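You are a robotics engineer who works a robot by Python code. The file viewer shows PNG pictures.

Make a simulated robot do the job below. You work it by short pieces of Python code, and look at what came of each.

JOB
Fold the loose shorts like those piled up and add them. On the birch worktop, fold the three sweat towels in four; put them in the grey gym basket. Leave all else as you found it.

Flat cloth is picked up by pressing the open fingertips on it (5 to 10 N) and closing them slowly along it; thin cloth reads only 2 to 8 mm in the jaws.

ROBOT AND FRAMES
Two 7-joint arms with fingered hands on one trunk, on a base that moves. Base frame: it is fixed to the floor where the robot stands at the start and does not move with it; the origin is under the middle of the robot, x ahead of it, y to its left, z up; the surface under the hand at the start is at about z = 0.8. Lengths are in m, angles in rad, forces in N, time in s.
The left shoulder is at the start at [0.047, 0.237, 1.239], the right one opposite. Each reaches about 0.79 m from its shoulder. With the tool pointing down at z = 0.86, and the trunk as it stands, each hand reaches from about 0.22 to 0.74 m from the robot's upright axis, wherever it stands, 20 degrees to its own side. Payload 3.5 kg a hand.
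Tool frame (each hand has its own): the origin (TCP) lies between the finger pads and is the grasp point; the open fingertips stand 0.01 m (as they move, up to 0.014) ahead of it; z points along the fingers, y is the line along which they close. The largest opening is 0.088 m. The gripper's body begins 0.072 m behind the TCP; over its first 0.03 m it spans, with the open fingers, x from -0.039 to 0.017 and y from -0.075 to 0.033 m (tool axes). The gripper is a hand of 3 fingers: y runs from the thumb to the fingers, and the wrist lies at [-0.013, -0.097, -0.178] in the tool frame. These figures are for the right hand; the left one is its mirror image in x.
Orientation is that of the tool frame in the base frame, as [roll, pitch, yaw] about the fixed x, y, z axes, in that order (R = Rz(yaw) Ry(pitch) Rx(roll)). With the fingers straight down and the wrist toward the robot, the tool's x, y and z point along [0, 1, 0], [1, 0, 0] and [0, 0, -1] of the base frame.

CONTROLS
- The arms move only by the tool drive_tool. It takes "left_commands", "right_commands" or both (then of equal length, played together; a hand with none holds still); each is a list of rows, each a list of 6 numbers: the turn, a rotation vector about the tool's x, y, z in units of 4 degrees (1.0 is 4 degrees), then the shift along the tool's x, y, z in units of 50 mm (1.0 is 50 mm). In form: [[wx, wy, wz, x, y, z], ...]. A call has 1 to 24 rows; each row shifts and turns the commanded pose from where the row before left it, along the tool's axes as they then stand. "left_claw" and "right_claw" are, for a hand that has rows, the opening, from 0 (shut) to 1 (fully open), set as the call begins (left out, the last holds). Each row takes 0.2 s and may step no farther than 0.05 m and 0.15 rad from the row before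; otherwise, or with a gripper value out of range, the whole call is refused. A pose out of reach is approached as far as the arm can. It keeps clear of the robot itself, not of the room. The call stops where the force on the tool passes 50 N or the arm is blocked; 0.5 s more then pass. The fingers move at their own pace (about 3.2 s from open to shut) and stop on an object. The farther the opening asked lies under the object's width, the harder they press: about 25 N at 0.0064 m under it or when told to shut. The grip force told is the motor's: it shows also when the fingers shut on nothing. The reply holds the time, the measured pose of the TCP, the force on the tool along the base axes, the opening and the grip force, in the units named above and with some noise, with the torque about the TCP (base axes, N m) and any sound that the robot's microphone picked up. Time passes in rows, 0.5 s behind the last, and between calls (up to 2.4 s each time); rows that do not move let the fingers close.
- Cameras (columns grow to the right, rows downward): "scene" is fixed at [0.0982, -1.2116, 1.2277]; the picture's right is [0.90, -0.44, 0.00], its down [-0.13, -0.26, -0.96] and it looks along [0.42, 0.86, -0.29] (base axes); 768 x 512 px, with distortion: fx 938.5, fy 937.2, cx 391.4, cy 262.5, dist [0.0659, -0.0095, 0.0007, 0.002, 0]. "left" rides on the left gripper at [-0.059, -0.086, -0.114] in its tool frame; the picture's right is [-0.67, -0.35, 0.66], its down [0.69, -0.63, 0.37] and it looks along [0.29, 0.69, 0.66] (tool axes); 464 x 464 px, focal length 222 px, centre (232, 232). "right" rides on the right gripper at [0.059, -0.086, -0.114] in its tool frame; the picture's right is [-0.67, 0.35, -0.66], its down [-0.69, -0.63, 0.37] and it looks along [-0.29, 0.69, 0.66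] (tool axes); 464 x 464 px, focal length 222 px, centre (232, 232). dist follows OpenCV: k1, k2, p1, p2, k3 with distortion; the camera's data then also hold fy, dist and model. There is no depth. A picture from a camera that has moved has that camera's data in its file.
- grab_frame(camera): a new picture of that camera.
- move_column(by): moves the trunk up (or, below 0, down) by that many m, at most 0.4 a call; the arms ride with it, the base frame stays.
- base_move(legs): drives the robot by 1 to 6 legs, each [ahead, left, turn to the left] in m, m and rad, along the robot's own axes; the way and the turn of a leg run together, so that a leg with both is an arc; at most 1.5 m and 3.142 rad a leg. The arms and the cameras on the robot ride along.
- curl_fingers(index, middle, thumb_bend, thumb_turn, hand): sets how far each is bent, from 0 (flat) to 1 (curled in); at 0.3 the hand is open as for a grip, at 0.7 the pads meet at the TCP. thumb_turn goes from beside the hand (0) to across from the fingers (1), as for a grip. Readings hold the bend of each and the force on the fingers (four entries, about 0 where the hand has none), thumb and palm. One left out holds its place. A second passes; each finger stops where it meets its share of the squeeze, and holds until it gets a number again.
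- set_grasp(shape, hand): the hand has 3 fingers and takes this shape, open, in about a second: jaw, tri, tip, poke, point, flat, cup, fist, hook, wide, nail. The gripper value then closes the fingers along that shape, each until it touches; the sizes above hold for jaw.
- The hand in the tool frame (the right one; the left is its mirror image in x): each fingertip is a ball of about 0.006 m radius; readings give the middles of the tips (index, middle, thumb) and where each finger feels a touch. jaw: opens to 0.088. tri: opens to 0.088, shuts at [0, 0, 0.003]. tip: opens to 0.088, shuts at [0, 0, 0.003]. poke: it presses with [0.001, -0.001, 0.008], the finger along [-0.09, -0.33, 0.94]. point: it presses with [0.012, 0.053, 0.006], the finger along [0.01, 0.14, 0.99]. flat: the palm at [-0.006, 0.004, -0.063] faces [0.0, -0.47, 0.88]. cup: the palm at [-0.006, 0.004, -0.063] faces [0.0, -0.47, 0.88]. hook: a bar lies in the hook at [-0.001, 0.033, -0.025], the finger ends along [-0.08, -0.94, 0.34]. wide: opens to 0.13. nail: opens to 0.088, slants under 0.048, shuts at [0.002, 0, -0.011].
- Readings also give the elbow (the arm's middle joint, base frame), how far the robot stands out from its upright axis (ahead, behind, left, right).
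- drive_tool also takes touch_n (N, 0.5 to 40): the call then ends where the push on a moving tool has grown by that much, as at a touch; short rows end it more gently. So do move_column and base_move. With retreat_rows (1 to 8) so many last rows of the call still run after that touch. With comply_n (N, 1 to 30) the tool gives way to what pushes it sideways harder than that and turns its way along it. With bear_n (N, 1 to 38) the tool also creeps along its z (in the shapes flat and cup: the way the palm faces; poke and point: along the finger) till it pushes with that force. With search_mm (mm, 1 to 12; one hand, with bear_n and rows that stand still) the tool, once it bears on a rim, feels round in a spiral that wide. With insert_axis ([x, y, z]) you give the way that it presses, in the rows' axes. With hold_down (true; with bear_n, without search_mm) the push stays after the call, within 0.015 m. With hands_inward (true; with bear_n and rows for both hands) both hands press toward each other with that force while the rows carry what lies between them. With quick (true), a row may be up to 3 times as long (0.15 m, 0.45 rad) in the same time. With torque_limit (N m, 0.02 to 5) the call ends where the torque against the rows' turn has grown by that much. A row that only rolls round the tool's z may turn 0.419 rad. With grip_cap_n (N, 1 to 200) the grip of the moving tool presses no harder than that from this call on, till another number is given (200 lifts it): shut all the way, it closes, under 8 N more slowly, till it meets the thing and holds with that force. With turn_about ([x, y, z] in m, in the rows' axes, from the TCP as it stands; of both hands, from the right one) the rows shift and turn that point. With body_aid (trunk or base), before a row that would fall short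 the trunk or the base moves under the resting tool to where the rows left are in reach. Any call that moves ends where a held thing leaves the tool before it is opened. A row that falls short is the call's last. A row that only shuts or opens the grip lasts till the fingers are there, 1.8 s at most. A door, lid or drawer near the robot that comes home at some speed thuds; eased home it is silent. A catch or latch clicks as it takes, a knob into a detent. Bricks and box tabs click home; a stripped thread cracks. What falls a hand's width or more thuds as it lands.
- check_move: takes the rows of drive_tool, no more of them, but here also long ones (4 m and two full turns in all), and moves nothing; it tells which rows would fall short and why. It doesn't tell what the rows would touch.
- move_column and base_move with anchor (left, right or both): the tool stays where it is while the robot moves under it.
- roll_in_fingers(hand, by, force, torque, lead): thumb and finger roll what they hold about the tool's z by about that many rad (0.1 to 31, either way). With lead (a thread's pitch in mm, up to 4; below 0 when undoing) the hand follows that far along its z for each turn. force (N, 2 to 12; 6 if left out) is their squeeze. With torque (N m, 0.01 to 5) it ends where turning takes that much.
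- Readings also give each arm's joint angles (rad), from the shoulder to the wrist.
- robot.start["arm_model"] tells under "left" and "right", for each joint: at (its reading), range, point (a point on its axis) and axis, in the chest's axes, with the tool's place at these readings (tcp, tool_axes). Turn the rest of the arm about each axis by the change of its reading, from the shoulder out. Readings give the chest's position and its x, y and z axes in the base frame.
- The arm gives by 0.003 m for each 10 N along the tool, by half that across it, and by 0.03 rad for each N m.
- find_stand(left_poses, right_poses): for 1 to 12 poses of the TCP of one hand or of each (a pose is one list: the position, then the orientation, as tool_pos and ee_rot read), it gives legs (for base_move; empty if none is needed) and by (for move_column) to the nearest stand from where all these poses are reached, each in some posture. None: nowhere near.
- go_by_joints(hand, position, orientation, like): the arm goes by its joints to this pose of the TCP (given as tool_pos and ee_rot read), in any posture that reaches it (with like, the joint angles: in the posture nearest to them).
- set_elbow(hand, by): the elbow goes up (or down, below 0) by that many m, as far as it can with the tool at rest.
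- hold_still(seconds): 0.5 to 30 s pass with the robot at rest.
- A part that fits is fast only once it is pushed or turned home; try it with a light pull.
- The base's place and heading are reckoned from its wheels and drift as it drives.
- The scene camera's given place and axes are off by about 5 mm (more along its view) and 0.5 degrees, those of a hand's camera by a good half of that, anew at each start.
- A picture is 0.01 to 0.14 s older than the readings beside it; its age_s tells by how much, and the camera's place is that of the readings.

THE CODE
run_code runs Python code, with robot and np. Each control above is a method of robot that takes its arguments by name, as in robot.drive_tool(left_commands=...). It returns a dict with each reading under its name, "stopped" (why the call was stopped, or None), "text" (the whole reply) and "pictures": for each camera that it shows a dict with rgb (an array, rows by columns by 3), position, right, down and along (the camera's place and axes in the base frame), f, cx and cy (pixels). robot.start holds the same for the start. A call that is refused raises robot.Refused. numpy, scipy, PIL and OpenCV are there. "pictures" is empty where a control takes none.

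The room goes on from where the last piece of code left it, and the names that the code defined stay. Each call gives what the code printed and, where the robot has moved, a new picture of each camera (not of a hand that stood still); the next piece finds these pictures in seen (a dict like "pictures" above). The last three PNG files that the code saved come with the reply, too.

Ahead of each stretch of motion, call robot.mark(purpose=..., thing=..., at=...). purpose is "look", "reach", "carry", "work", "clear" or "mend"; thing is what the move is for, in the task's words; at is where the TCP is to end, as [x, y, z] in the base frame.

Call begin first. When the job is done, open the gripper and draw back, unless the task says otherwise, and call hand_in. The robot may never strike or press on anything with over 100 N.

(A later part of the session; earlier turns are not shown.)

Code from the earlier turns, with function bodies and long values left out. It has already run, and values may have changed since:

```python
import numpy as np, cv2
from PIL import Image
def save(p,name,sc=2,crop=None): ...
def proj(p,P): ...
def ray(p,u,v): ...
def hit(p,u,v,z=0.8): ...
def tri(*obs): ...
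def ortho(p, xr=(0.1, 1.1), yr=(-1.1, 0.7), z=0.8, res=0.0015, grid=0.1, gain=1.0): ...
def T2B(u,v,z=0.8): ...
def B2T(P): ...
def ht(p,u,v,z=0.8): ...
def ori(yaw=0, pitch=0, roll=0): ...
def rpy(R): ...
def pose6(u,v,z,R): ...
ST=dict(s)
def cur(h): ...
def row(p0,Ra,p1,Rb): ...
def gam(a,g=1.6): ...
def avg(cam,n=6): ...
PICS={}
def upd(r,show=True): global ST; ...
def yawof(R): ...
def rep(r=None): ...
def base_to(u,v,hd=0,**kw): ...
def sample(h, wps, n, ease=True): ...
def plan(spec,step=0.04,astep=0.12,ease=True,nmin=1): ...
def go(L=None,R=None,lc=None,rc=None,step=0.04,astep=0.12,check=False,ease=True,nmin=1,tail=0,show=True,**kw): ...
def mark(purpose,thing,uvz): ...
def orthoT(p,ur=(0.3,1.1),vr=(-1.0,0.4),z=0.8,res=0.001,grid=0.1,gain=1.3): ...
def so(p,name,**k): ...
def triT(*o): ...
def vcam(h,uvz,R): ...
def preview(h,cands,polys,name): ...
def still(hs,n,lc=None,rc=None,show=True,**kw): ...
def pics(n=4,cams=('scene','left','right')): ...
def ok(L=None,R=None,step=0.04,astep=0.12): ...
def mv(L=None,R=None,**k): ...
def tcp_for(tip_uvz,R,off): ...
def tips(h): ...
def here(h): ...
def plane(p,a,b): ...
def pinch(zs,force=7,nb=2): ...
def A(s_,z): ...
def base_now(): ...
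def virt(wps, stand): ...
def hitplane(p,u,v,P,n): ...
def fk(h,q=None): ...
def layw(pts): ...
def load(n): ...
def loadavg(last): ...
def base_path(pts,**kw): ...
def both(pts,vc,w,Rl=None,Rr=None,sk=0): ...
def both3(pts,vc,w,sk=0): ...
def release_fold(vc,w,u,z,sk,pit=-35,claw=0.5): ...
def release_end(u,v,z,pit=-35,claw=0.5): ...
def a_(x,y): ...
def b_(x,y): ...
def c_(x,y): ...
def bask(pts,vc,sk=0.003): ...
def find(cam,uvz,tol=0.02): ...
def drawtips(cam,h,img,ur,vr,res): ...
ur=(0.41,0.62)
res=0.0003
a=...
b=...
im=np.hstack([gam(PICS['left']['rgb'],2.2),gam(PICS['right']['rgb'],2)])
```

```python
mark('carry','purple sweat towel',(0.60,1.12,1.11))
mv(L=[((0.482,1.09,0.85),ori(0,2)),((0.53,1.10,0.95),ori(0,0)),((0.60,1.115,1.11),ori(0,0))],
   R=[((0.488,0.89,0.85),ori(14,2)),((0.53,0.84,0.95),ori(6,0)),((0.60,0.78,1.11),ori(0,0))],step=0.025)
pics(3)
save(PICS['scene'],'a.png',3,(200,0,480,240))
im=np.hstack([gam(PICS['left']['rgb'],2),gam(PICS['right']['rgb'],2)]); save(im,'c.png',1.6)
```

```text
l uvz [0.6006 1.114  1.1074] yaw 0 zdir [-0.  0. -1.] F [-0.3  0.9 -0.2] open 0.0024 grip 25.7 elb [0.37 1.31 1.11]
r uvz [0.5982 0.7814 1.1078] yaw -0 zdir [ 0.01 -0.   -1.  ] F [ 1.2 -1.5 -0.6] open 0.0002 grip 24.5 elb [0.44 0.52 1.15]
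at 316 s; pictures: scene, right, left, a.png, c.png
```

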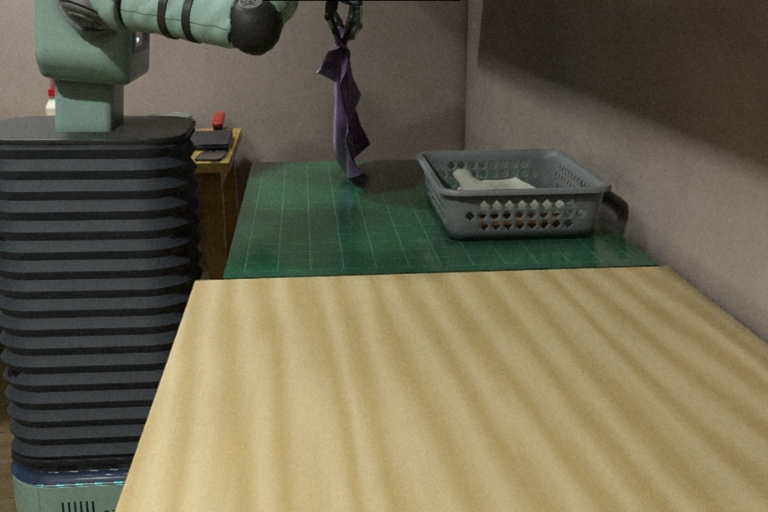

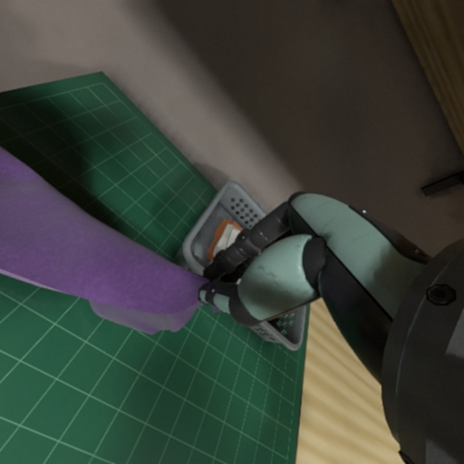

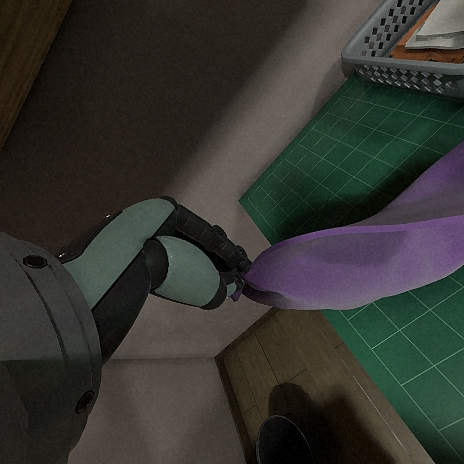

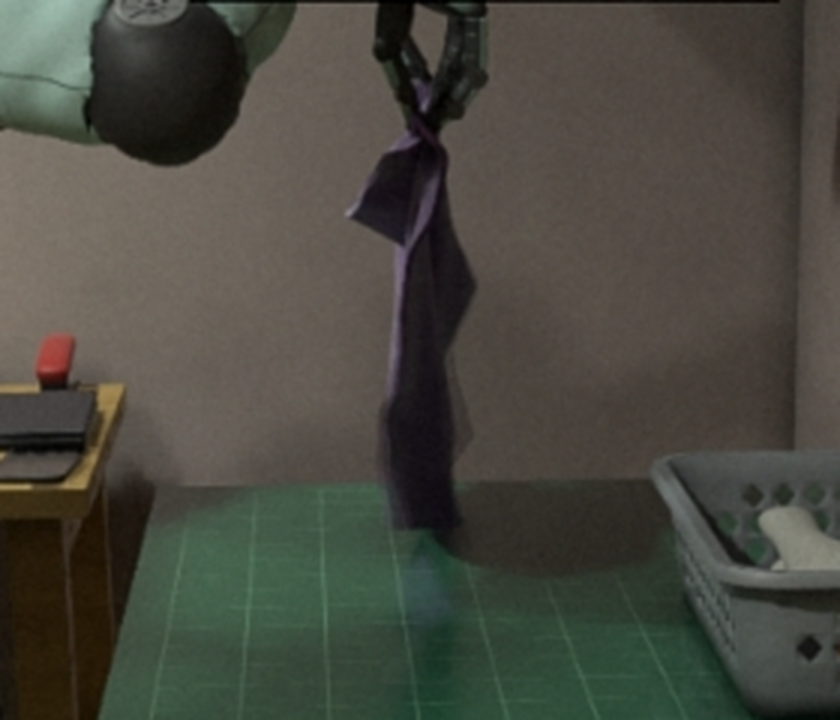

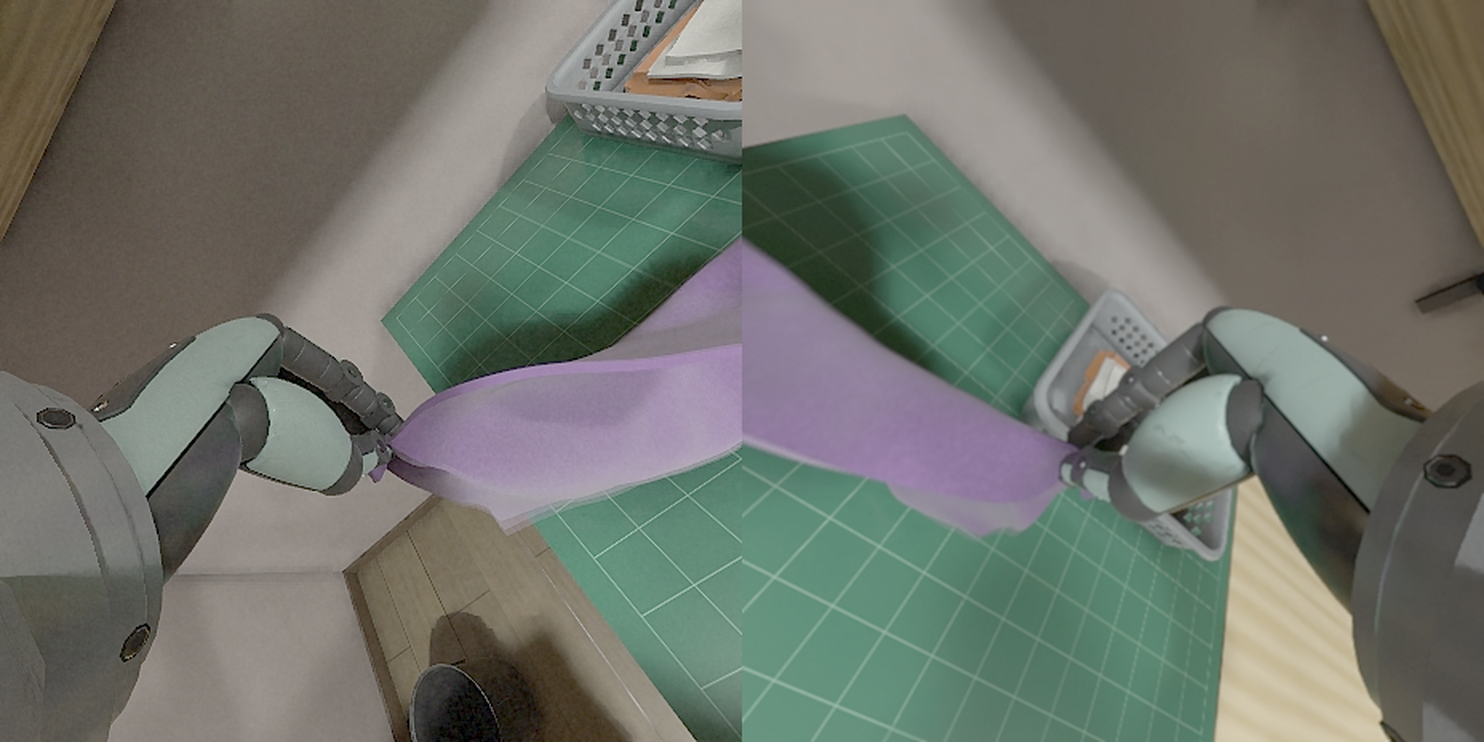

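```python
mv(L=[((0.60,1.115,1.115),ori(0,0))],R=[((0.60,0.725,1.115),ori(0,0))],step=0.015)
pics(3)
save(PICS['scene'],'a.png',3,(200,0,480,240))
im=np.hstack([gam(PICS['left']['rgb'],2),gam(PICS['right']['rgb'],2)]); save(im,'c.png',1.6)
```

```text
l uvz [0.6003 1.1155 1.1147] yaw 0 zdir [-0.  0. -1.] F [0.2 2.1 0. ] open 0.0024 grip 24.7 elb [0.37 1.31 1.12]
r uvz [0.5994 0.7247 1.115 ] yaw -0 zdir [-0.01  0.   -1.  ] F [1.4 0.2 0.4] open 0.0002 grip 24.9 elb [0.42 0.48 1.14]
at 321 s; pictures: scene, right, left, a.png, c.png
```

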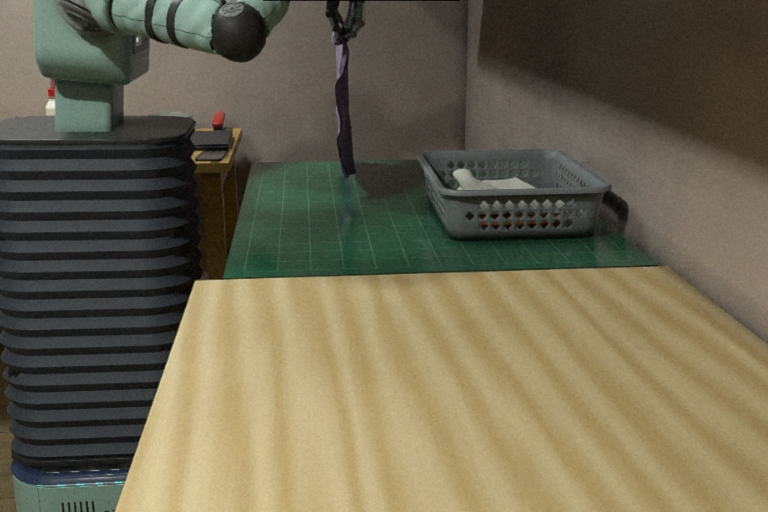

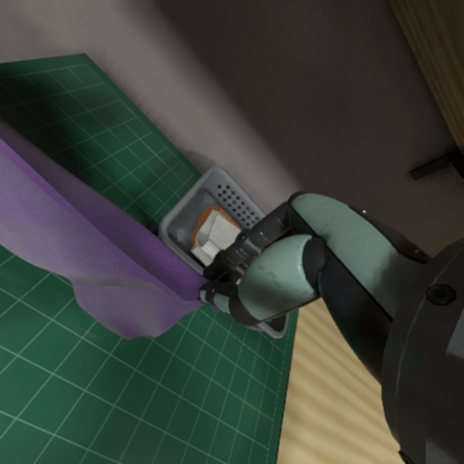

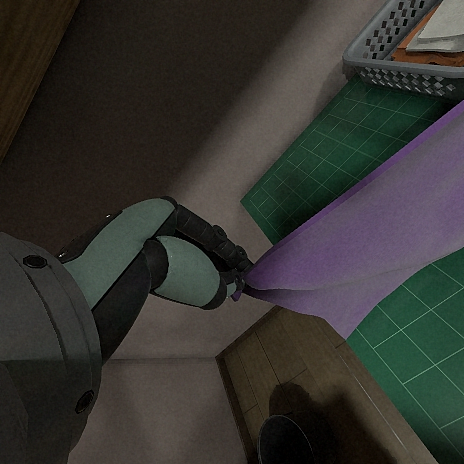

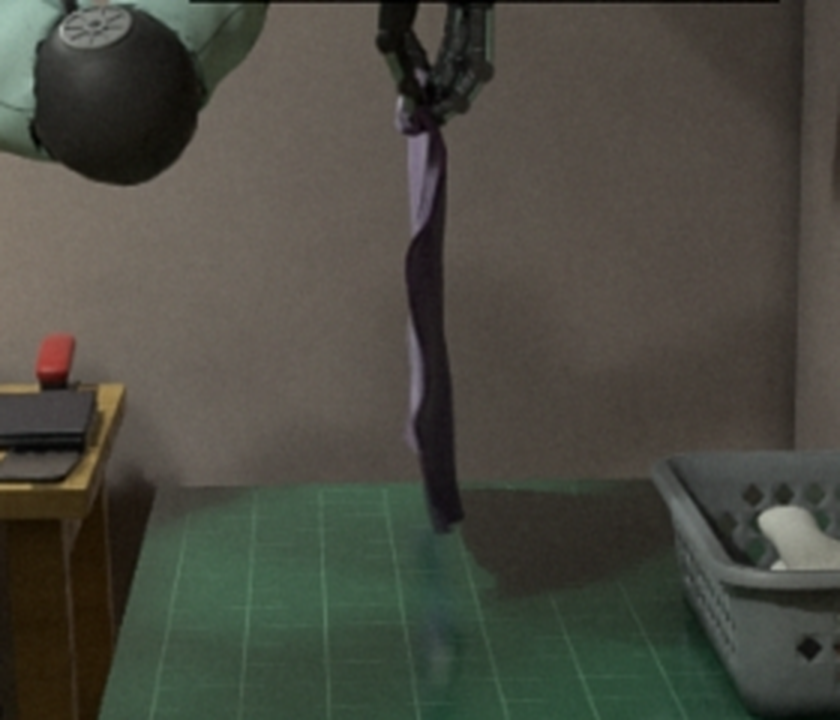

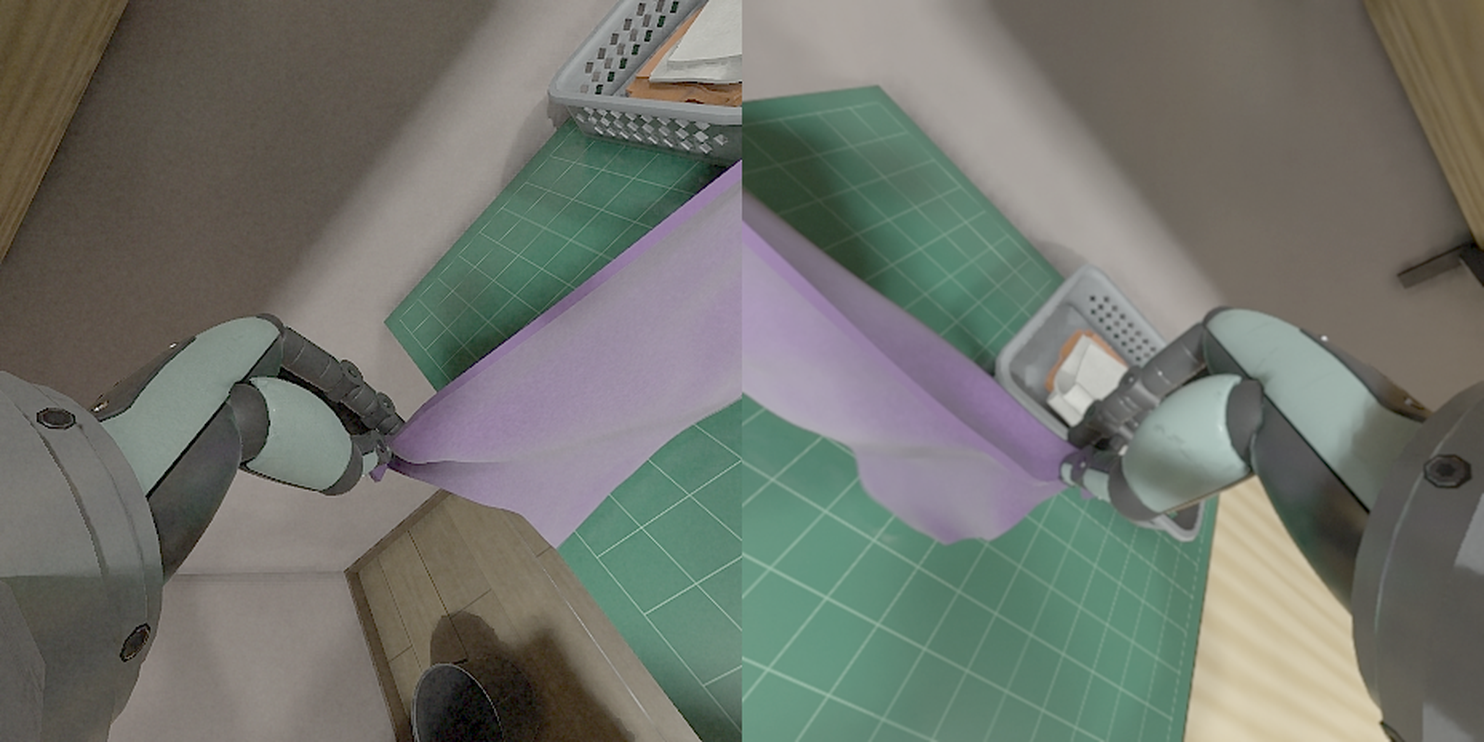

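```python
def edgeov(cam,dz=(0,-0.01,-0.02)):
    im=np.ascontiguousarray(gam(PICS[cam]['rgb'],2)); im=cv2.resize(im,None,fx=2,fy=2,interpolation=cv2.INTER_CUBIC)
    a,b=cur('left')[0],cur('right')[0]
    for k,z in enumerate(dz):
        P=np.array([a+(b-a)*t+np.array([0,0,z]) for t in np.linspace(0,1,41)])
        uv=proj(PICS[cam],P)
        for q in uv:
            if np.all(np.isfinite(q)): cv2.circle(im,(int(q[0]*2),int(q[1]*2)),2,[(255,255,0),(255,0,0),(0,255,255)][k],-1)
    return im
Image.fromarray(np.hstack([edgeov('left')[150:750,400:],edgeov('right')[150:750,:528]])).save('a.png')
print(hitplane(PICS['scene'],200+447/3,532/3,(0,0.72,0),np.array([0,1,0])))
```

```text
[0.611 0.72  0.855]
at 321 s; pictures: a.png
```

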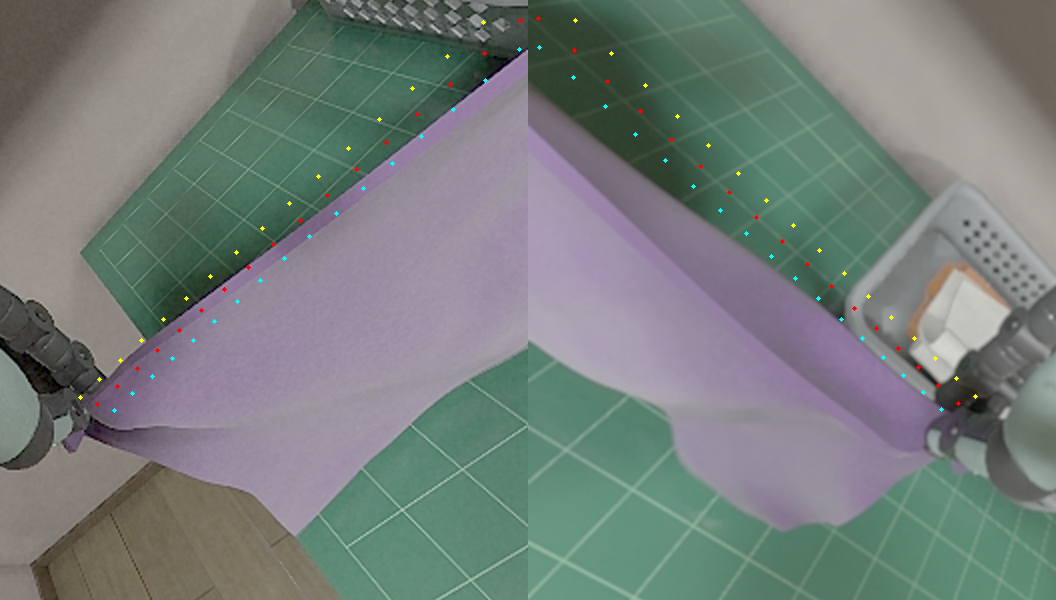

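```python
mark('carry','purple sweat towel',(0.60,0.38,1.115))
base_path([(0.10,0.14,0)])
W=0.398
pics(2,('scene',))
print(ok(**both3([(0.735,1.10,0),(0.715,1.078,0),(0.68,1.05,0),(0.60,0.985,-4),(0.50,0.915,-10)],-0.02,W)))
print(ST['chest position'])
```

```text
l uvz [0.5997 0.3643 1.1142] yaw -0 zdir [-0.  0. -1.] F [0.1 0.1 1.7] open 0.0024 grip 25.0 elb [0.37 0.56 1.12]
r uvz [ 0.5971 -0.0263  1.1155] yaw 0 zdir [-0.01 -0.   -1.  ] F [ 1.9 -0.8 -0.5] open 0.0 grip 24.8 elb [ 0.41 -0.27  1.14]
base [0.097 0.123 0.634]
True
[0.1403, 0.0862, 1.1877]
at 325 s; pictures: scene, right, left
```

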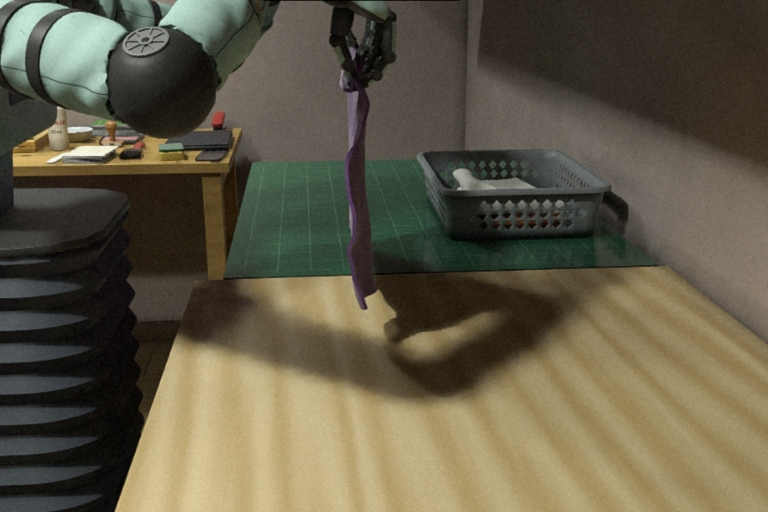

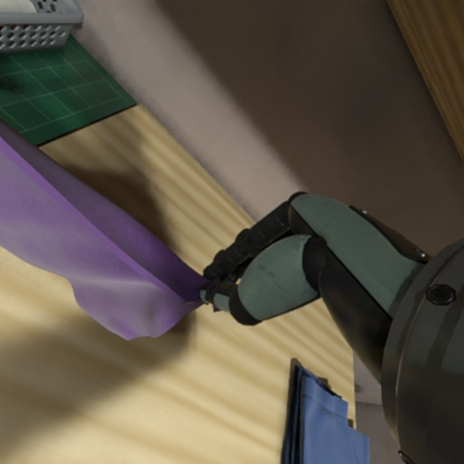

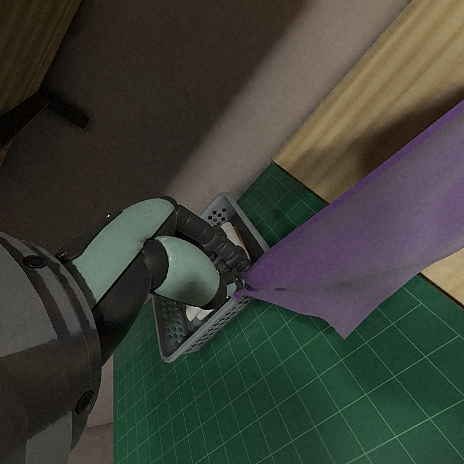

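```python
print(hitplane(PICS['scene'],363,309,(0,-0.045,0),np.array([0,1,0])))
vc=-0.025
mark('carry','purple sweat towel',(0.735,vc+W/2,1.10))
mv(L=[((0.66,0.26,1.11),ori(0,0)),((0.735,vc+W/2,1.10),ori(0,0))],R=[((0.66,0.26-0.395,1.11),ori(0,0)),((0.735,vc-W/2,1.10),ori(0,0))],step=0.022,tail=2)
pics(3)
save(PICS['scene'],'a.png',2,(300,0,660,440))
Image.fromarray(np.hstack([edgeov('left')[150:850,400:],edgeov('right')[150:850,:528]])).save('b.png')
```

```text
[ 0.582 -0.045  0.85 ]
l uvz [0.7349 0.1717 1.1003] yaw -0 zdir [-0.    0.01 -1.  ] F [ 0.3 -0.3  1.2] open 0.0024 grip 25.3 elb [0.45 0.37 1.15]
r uvz [ 0.7345 -0.2259  1.0989] yaw 0 zdir [ 0.  0. -1.] F [1. 0. 2.] open 0.0 grip 24.9 elb [ 0.4  -0.27  1.11]
at 329 s; pictures: scene, right, left, a.png, b.png
```

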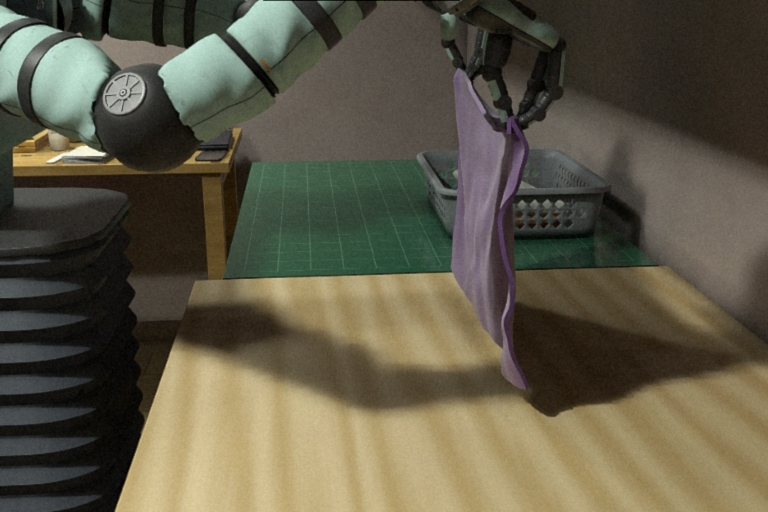

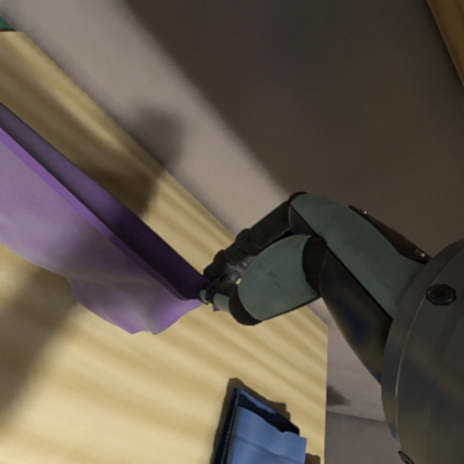

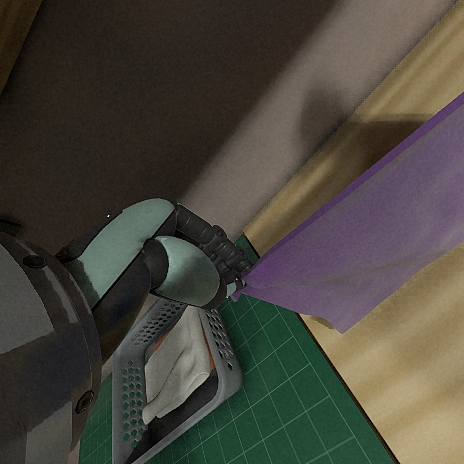

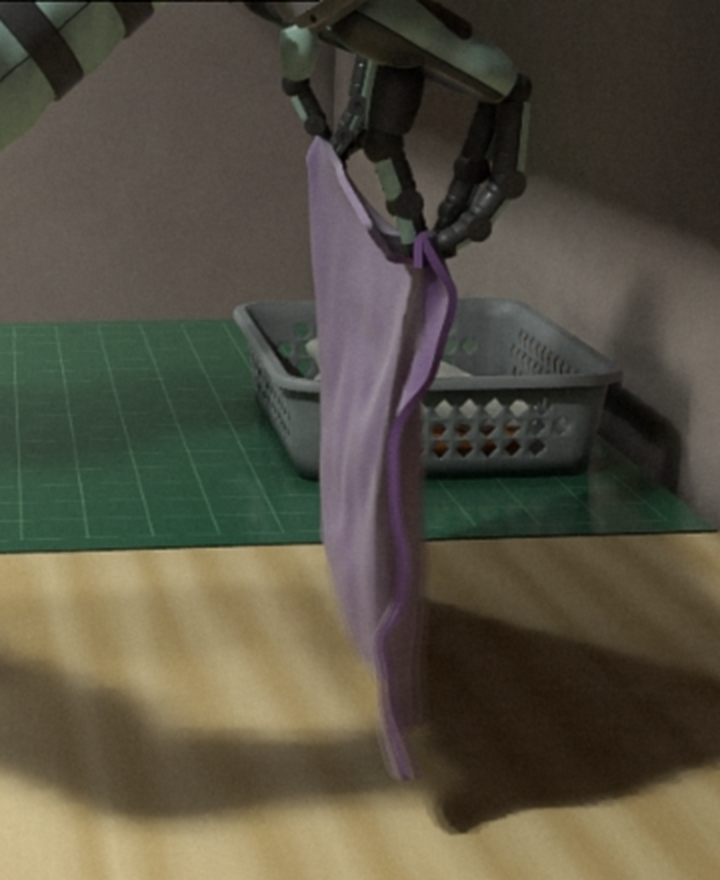

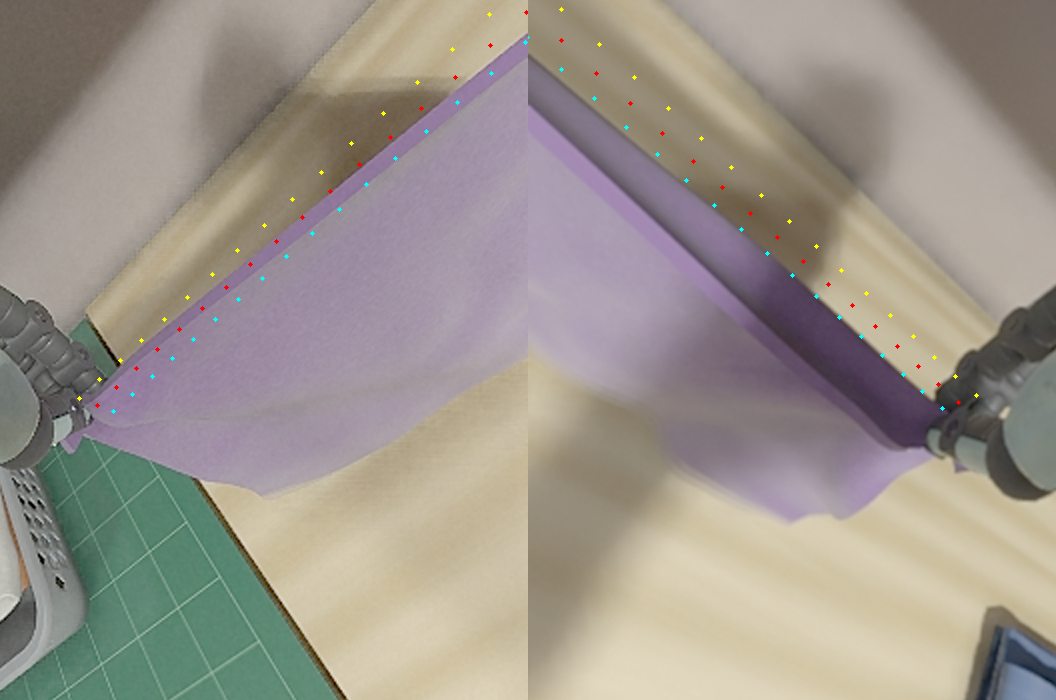

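```python
W=0.402
mark('work','purple sweat towel',(0.50,vc+W/2,0.912))
mv(**both3([(0.72,1.068,0),(0.685,1.04,0),(0.60,0.975,-4),(0.50,0.912,-10)],vc,W),step=0.02)
pics(3)
save(PICS['scene'],'a.png',2,(200,150,560,460))
a=orthoT(PICS['left'],ur=(0.45,0.8),vr=(-0.3,0.26),z=0.803,res=0.0008,grid=0.05,gain=1.6);b=orthoT(PICS['right'],ur=(0.45,0.8),vr=(-0.3,0.26),z=0.803,res=0.0008,grid=0.05,gain=1.6)
Image.fromarray(np.hstack([a,b])).save('b.png')
so(PICS['scene'],'c.png',ur=(0.42,0.8),vr=(-0.34,0.3),z=0.803,res=0.0007,grid=0.05)
```

```text
l uvz [0.5007 0.1747 0.9111] yaw 0 zdir [-0.17 -0.   -0.99] F [-1.7 -3.   0.5] open 0.0024 grip 24.9 elb [0.36 0.44 0.98]
r uvz [ 0.5003 -0.226   0.9122] yaw -0 zdir [-0.17 -0.   -0.99] F [3.3 0.6 1.6] open 0.0 grip 24.4 elb [ 0.19 -0.34  0.99]
at 333 s; pictures: scene, right, left, a.png, b.png, c.png
```

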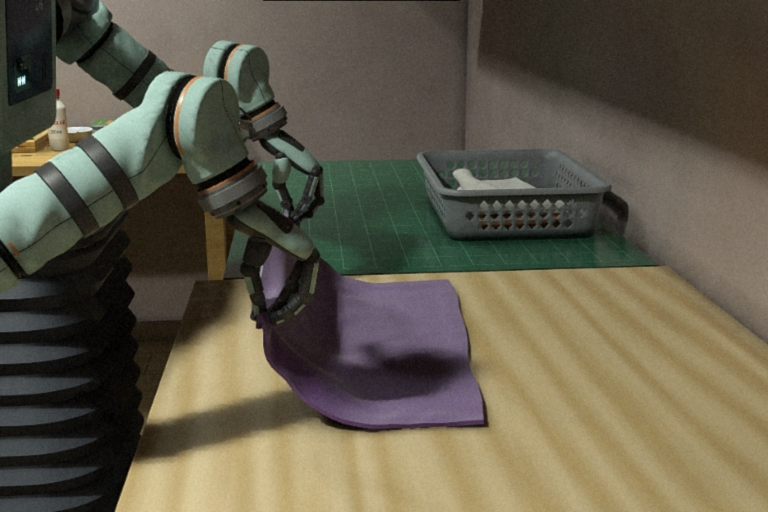

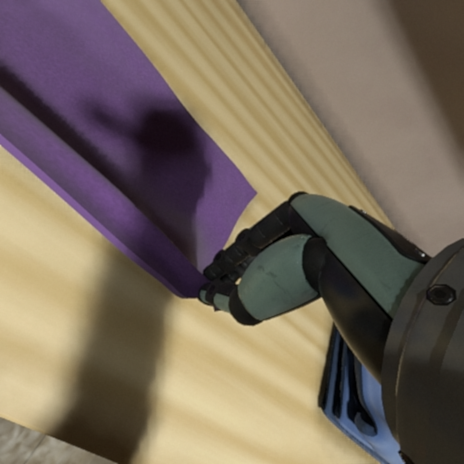

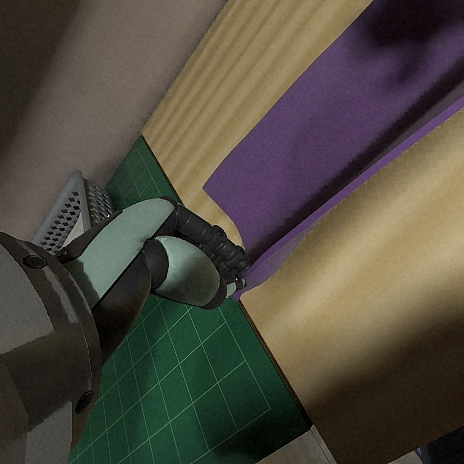

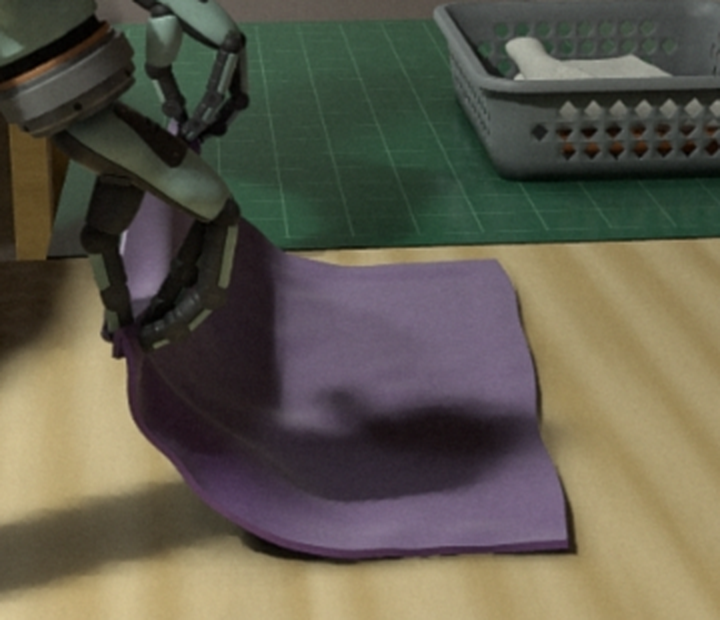

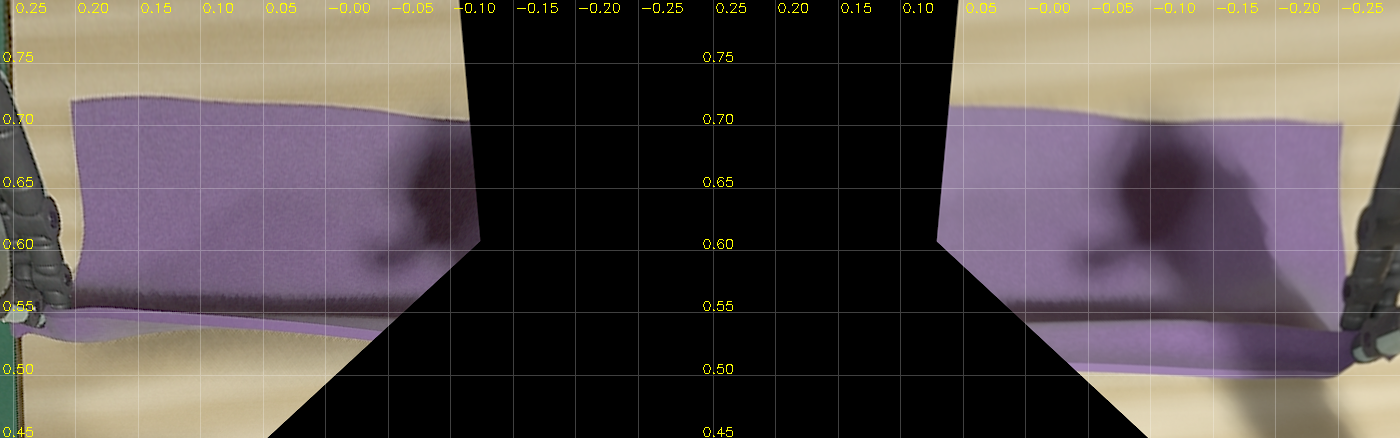

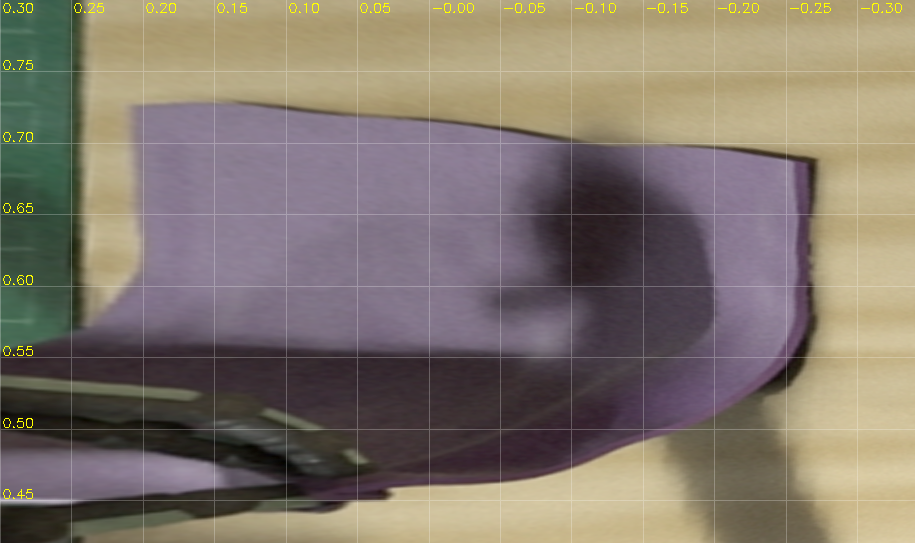

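```python
sk=0.008
mark('work','purple sweat towel',(0.687,vc+W/2,0.836))
mv(L=[((0.56,vc+W/2,0.912),ori(0,-15)),((0.628,vc+W/2,0.887),ori(0,-25)),((0.679+sk,vc+W/2,0.836),ori(0,-35))],
   R=[((0.552,vc-W/2,0.912),ori(0,-15)),((0.616,vc-W/2,0.887),ori(0,-25)),((0.679-sk,vc-W/2,0.836),ori(0,-35))],step=0.018)
pics(3)
save(PICS['scene'],'a.png',3,(280,190,560,460))
a=orthoT(PICS['left'],ur=(0.5,0.8),vr=(-0.3,0.26),z=0.805,res=0.0008,grid=0.05,gain=1.6);b=orthoT(PICS['right'],ur=(0.5,0.8),vr=(-0.3,0.26),z=0.805,res=0.0008,grid=0.05,gain=1.6)
Image.fromarray(np.hstack([a,b])).save('b.png')
im=np.hstack([gam(PICS['left']['rgb'],2),gam(PICS['right']['rgb'],2)]); save(im,'c.png',1.6)
```

```text
CHECK: left hand would fall short: row 13 (row 13: the arm is stretched; short by 0.008 m and 0.017 rad; the last pose is in reach with the trunk moved by -0.1 m; with body_aid the robot looks for a place from which the rows are in reach)
Traceback (most recent call last):
  File "code130", line 3, in <module>
    mv(L=[((0.56,vc+W/2,0.912),ori(0,-15)),((0.628,vc+W/2,0.887),ori(0,-25)),((0.679+sk,vc+W/2,0.836),ori(0,-35))],
    ~~^^^^^^^^^^^^^^^^^^^^^^^^^^^^^^^^^^^^^^^^^^^^^^^^^^^^^^^^^^^^^^^^^^^^^^^^^^^^^^^^^^^^^^^^^^^^^^^^^^^^^^^^^^^^^
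  File "code19", line 23, in mv
    if not ok(L,R,k.get('step',0.04),k.get('astep',0.12)): raise RuntimeError('not in reach; nothing moved')
                                                           ^^^^^^^^^^^^^^^^^^^^^^^^^^^^^^^^^^^^^^^^^^^^^^^^^
RuntimeError: not in reach; nothing moved
at 333 s; pictures: scene
```

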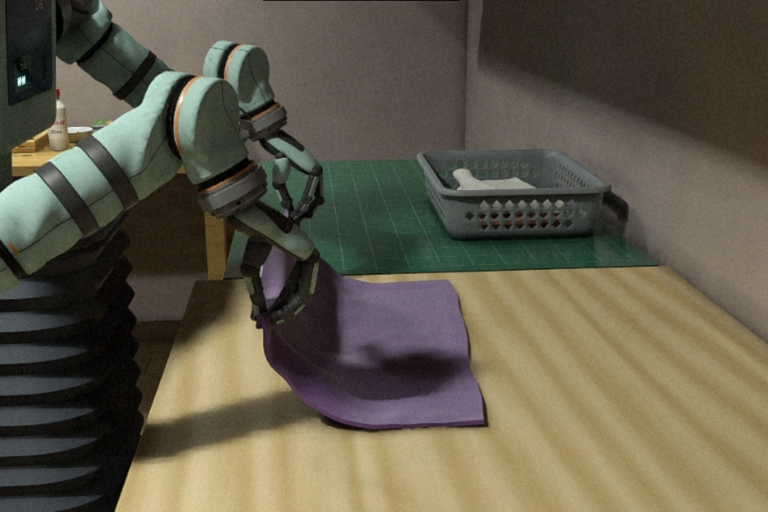

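```python
r=upd(robot.move_column(by=-0.07,anchor='both')); print(r['stopped'],ST['chest position'])
mv(L=[((0.56,vc+W/2,0.912),ori(0,-15)),((0.628,vc+W/2,0.887),ori(0,-25)),((0.679+sk,vc+W/2,0.836),ori(0,-35))],
   R=[((0.552,vc-W/2,0.912),ori(0,-15)),((0.616,vc-W/2,0.887),ori(0,-25)),((0.679-sk,vc-W/2,0.836),ori(0,-35))],step=0.018)
pics(3)
save(PICS['scene'],'a.png',3,(280,190,560,460))
a=orthoT(PICS['left'],ur=(0.5,0.8),vr=(-0.3,0.26),z=0.805,res=0.0008,grid=0.05,gain=1.6);b=orthoT(PICS['right'],ur=(0.5,0.8),vr=(-0.3,0.26),z=0.805,res=0.0008,grid=0.05,gain=1.6)
Image.fromarray(np.hstack([a,b])).save('b.png')
im=np.hstack([gam(PICS['left']['rgb'],2),gam(PICS['right']['rgb'],2)]); save(im,'c.png',1.6)
```

```text
l uvz [0.5002 0.1747 0.9118] yaw 0 zdir [-0.17 -0.   -0.99] F [-0.4 -0.1  0.9] open 0.0024 grip 24.6 elb [0.44 0.45 1.  ]
r uvz [ 0.5002 -0.2254  0.9127] yaw -0 zdir [-0.17 -0.   -0.99] F [2.2 0.1 1.3] open 0.0 grip 25.7 elb [ 0.22 -0.38  0.97]
None [0.1613, 0.0762, 1.1163]
l uvz [0.6882 0.1751 0.8352] yaw -0 zdir [-0.57  0.   -0.82] F [-2.9 -1.3  1.7] open 0.0024 grip 24.7 elb [0.46 0.34 1.02]
r uvz [ 0.6711 -0.226   0.8347] yaw 0 zdir [-0.57  0.   -0.82] F [ 3.4  1.5 -0.4] open 0.0 grip 24.9 elb [ 0.41 -0.27  0.99]
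at 338 s; pictures: scene, right, left, a.png, b.png, c.png
```

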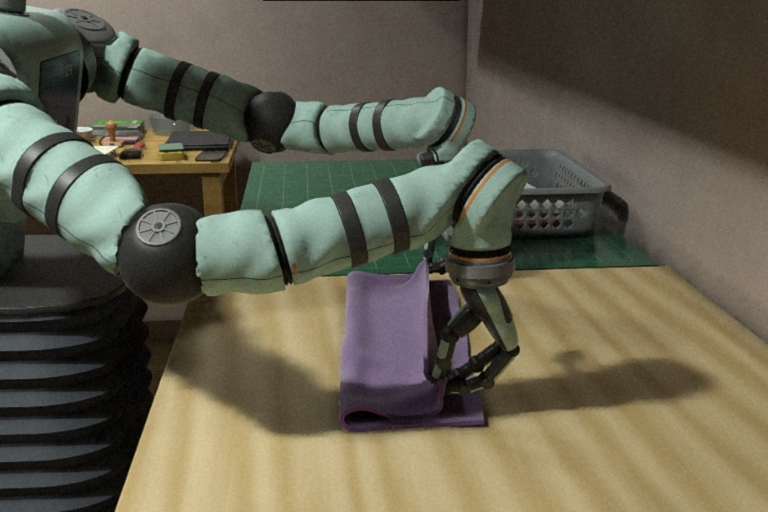

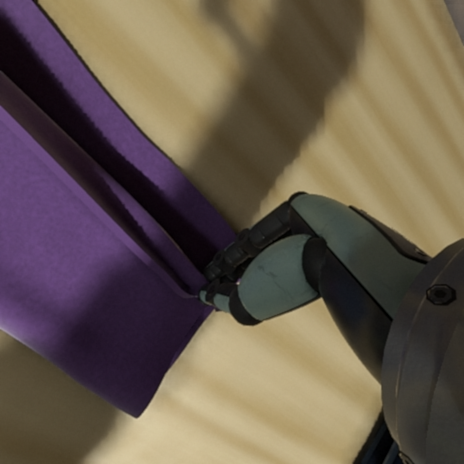

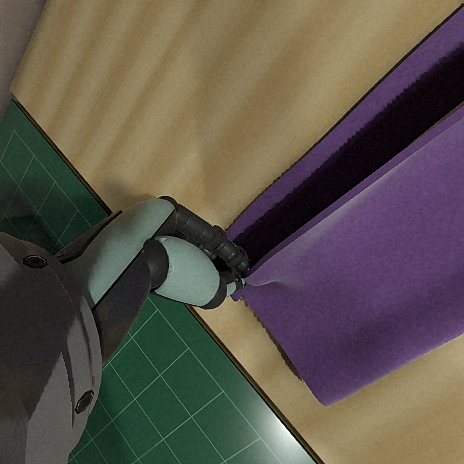

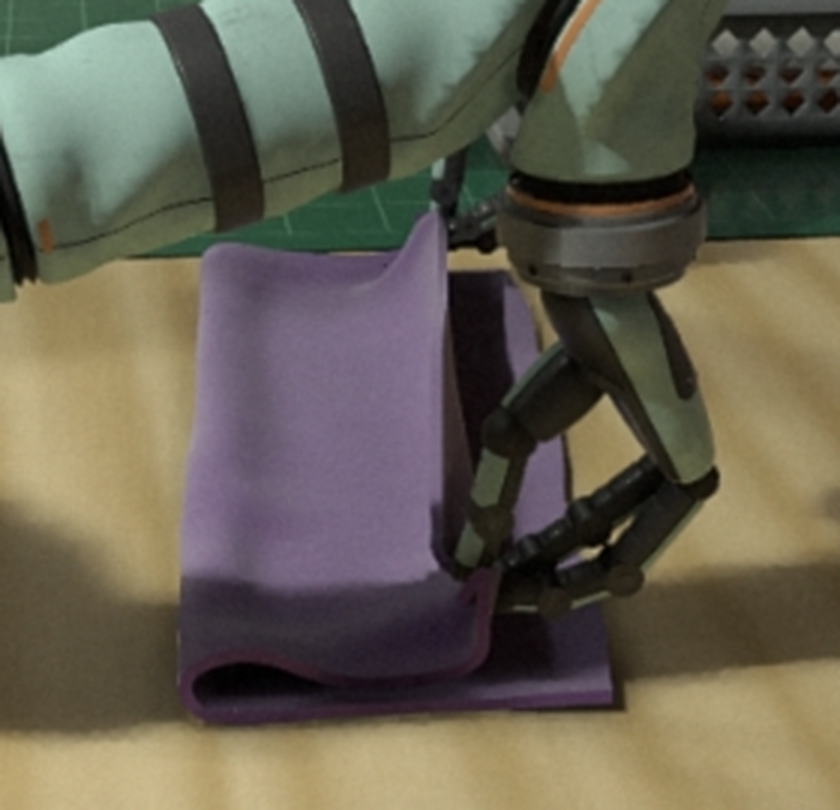

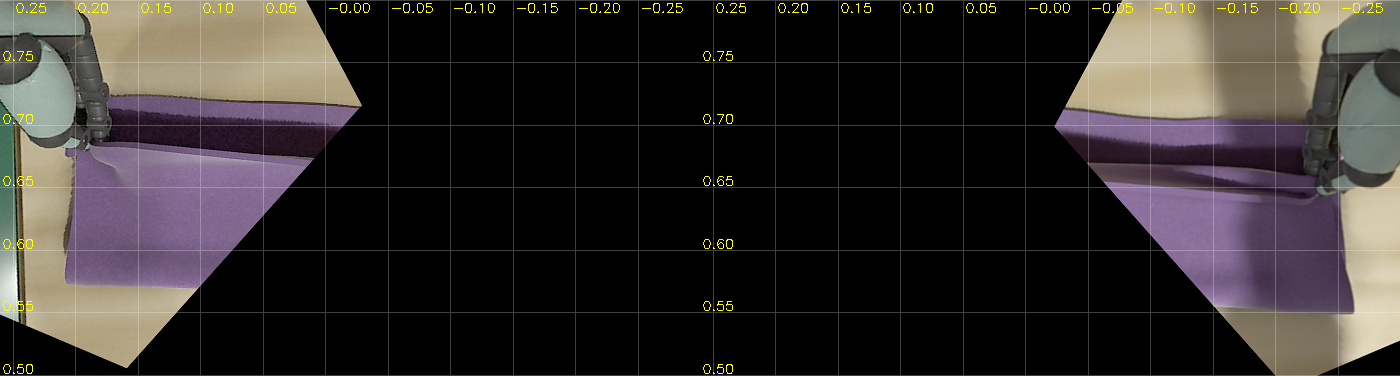

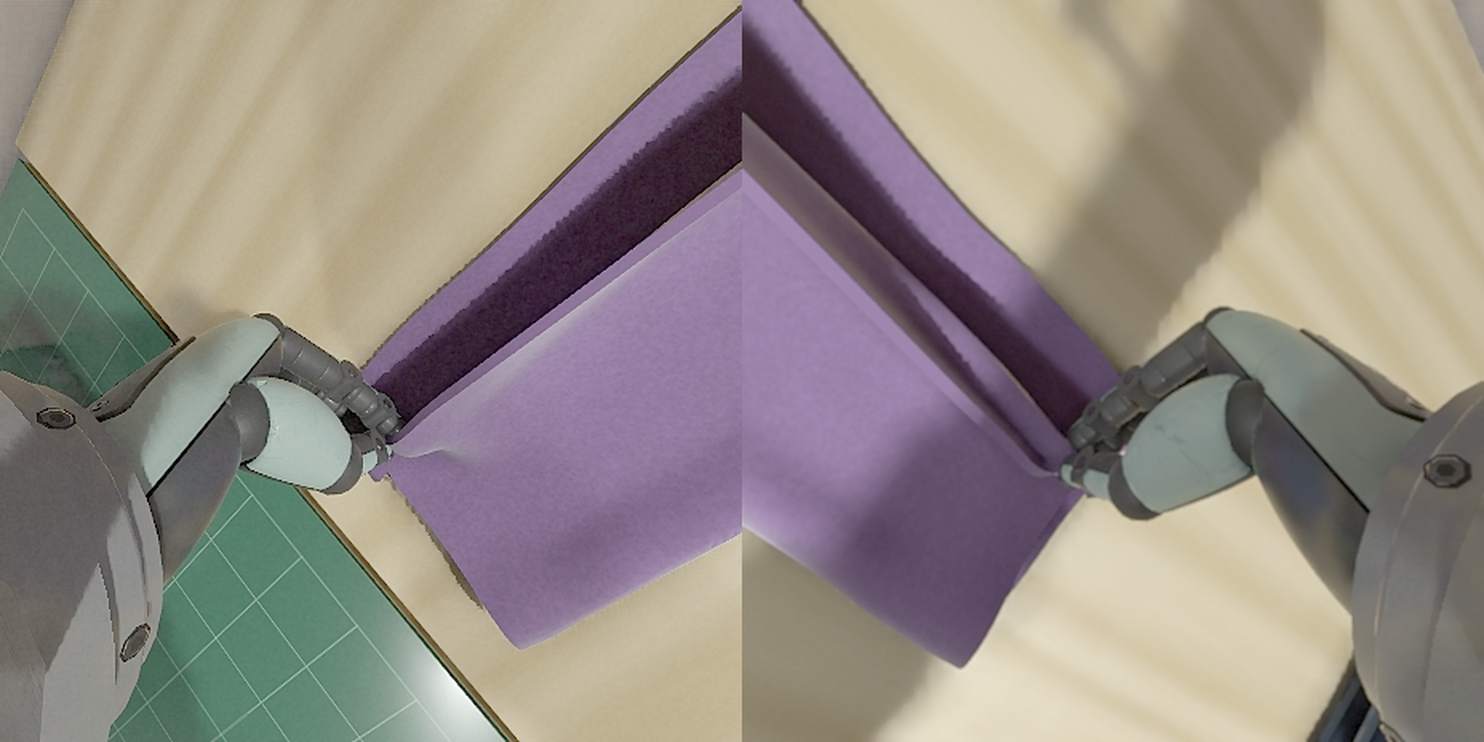

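```python
mv(**both3([(0.691,0.832,-35)],vc,W,sk=sk),step=0.008,show=False)
mark('clear','purple sweat towel',(0.73,vc+W/2,0.92))
release_fold(vc,W,0.691,0.832,sk,claw=0.4)
pics(3)
save(PICS['scene'],'a.png',3,(280,190,560,460))
a=orthoT(PICS['left'],ur=(0.5,0.8),vr=(-0.3,0.26),z=0.808,res=0.0008,grid=0.05,gain=1.6);b=orthoT(PICS['right'],ur=(0.5,0.8),vr=(-0.3,0.26),z=0.808,res=0.0008,grid=0.05,gain=1.6)
Image.fromarray(np.hstack([a,b])).save('b.png')
so(PICS['scene'],'c.png',ur=(0.5,0.8),vr=(-0.34,0.3),z=0.808,res=0.0007,grid=0.05)
```

```text
l uvz [0.7382 0.1775 0.9227] yaw 0 zdir [-0.17  0.   -0.98] F [0.7 0.8 0.9] open 0.0362 grip 0.1 elb [0.47 0.38 1.03]
r uvz [ 0.7222 -0.2249  0.9234] yaw 0 zdir [-0.18 -0.01 -0.98] F [ 1.1 -2.  -0.1] open 0.0365 grip 0.1 elb [ 0.4  -0.29  1.01]
at 343 s; pictures: scene, right, left, a.png, b.png, c.png
```

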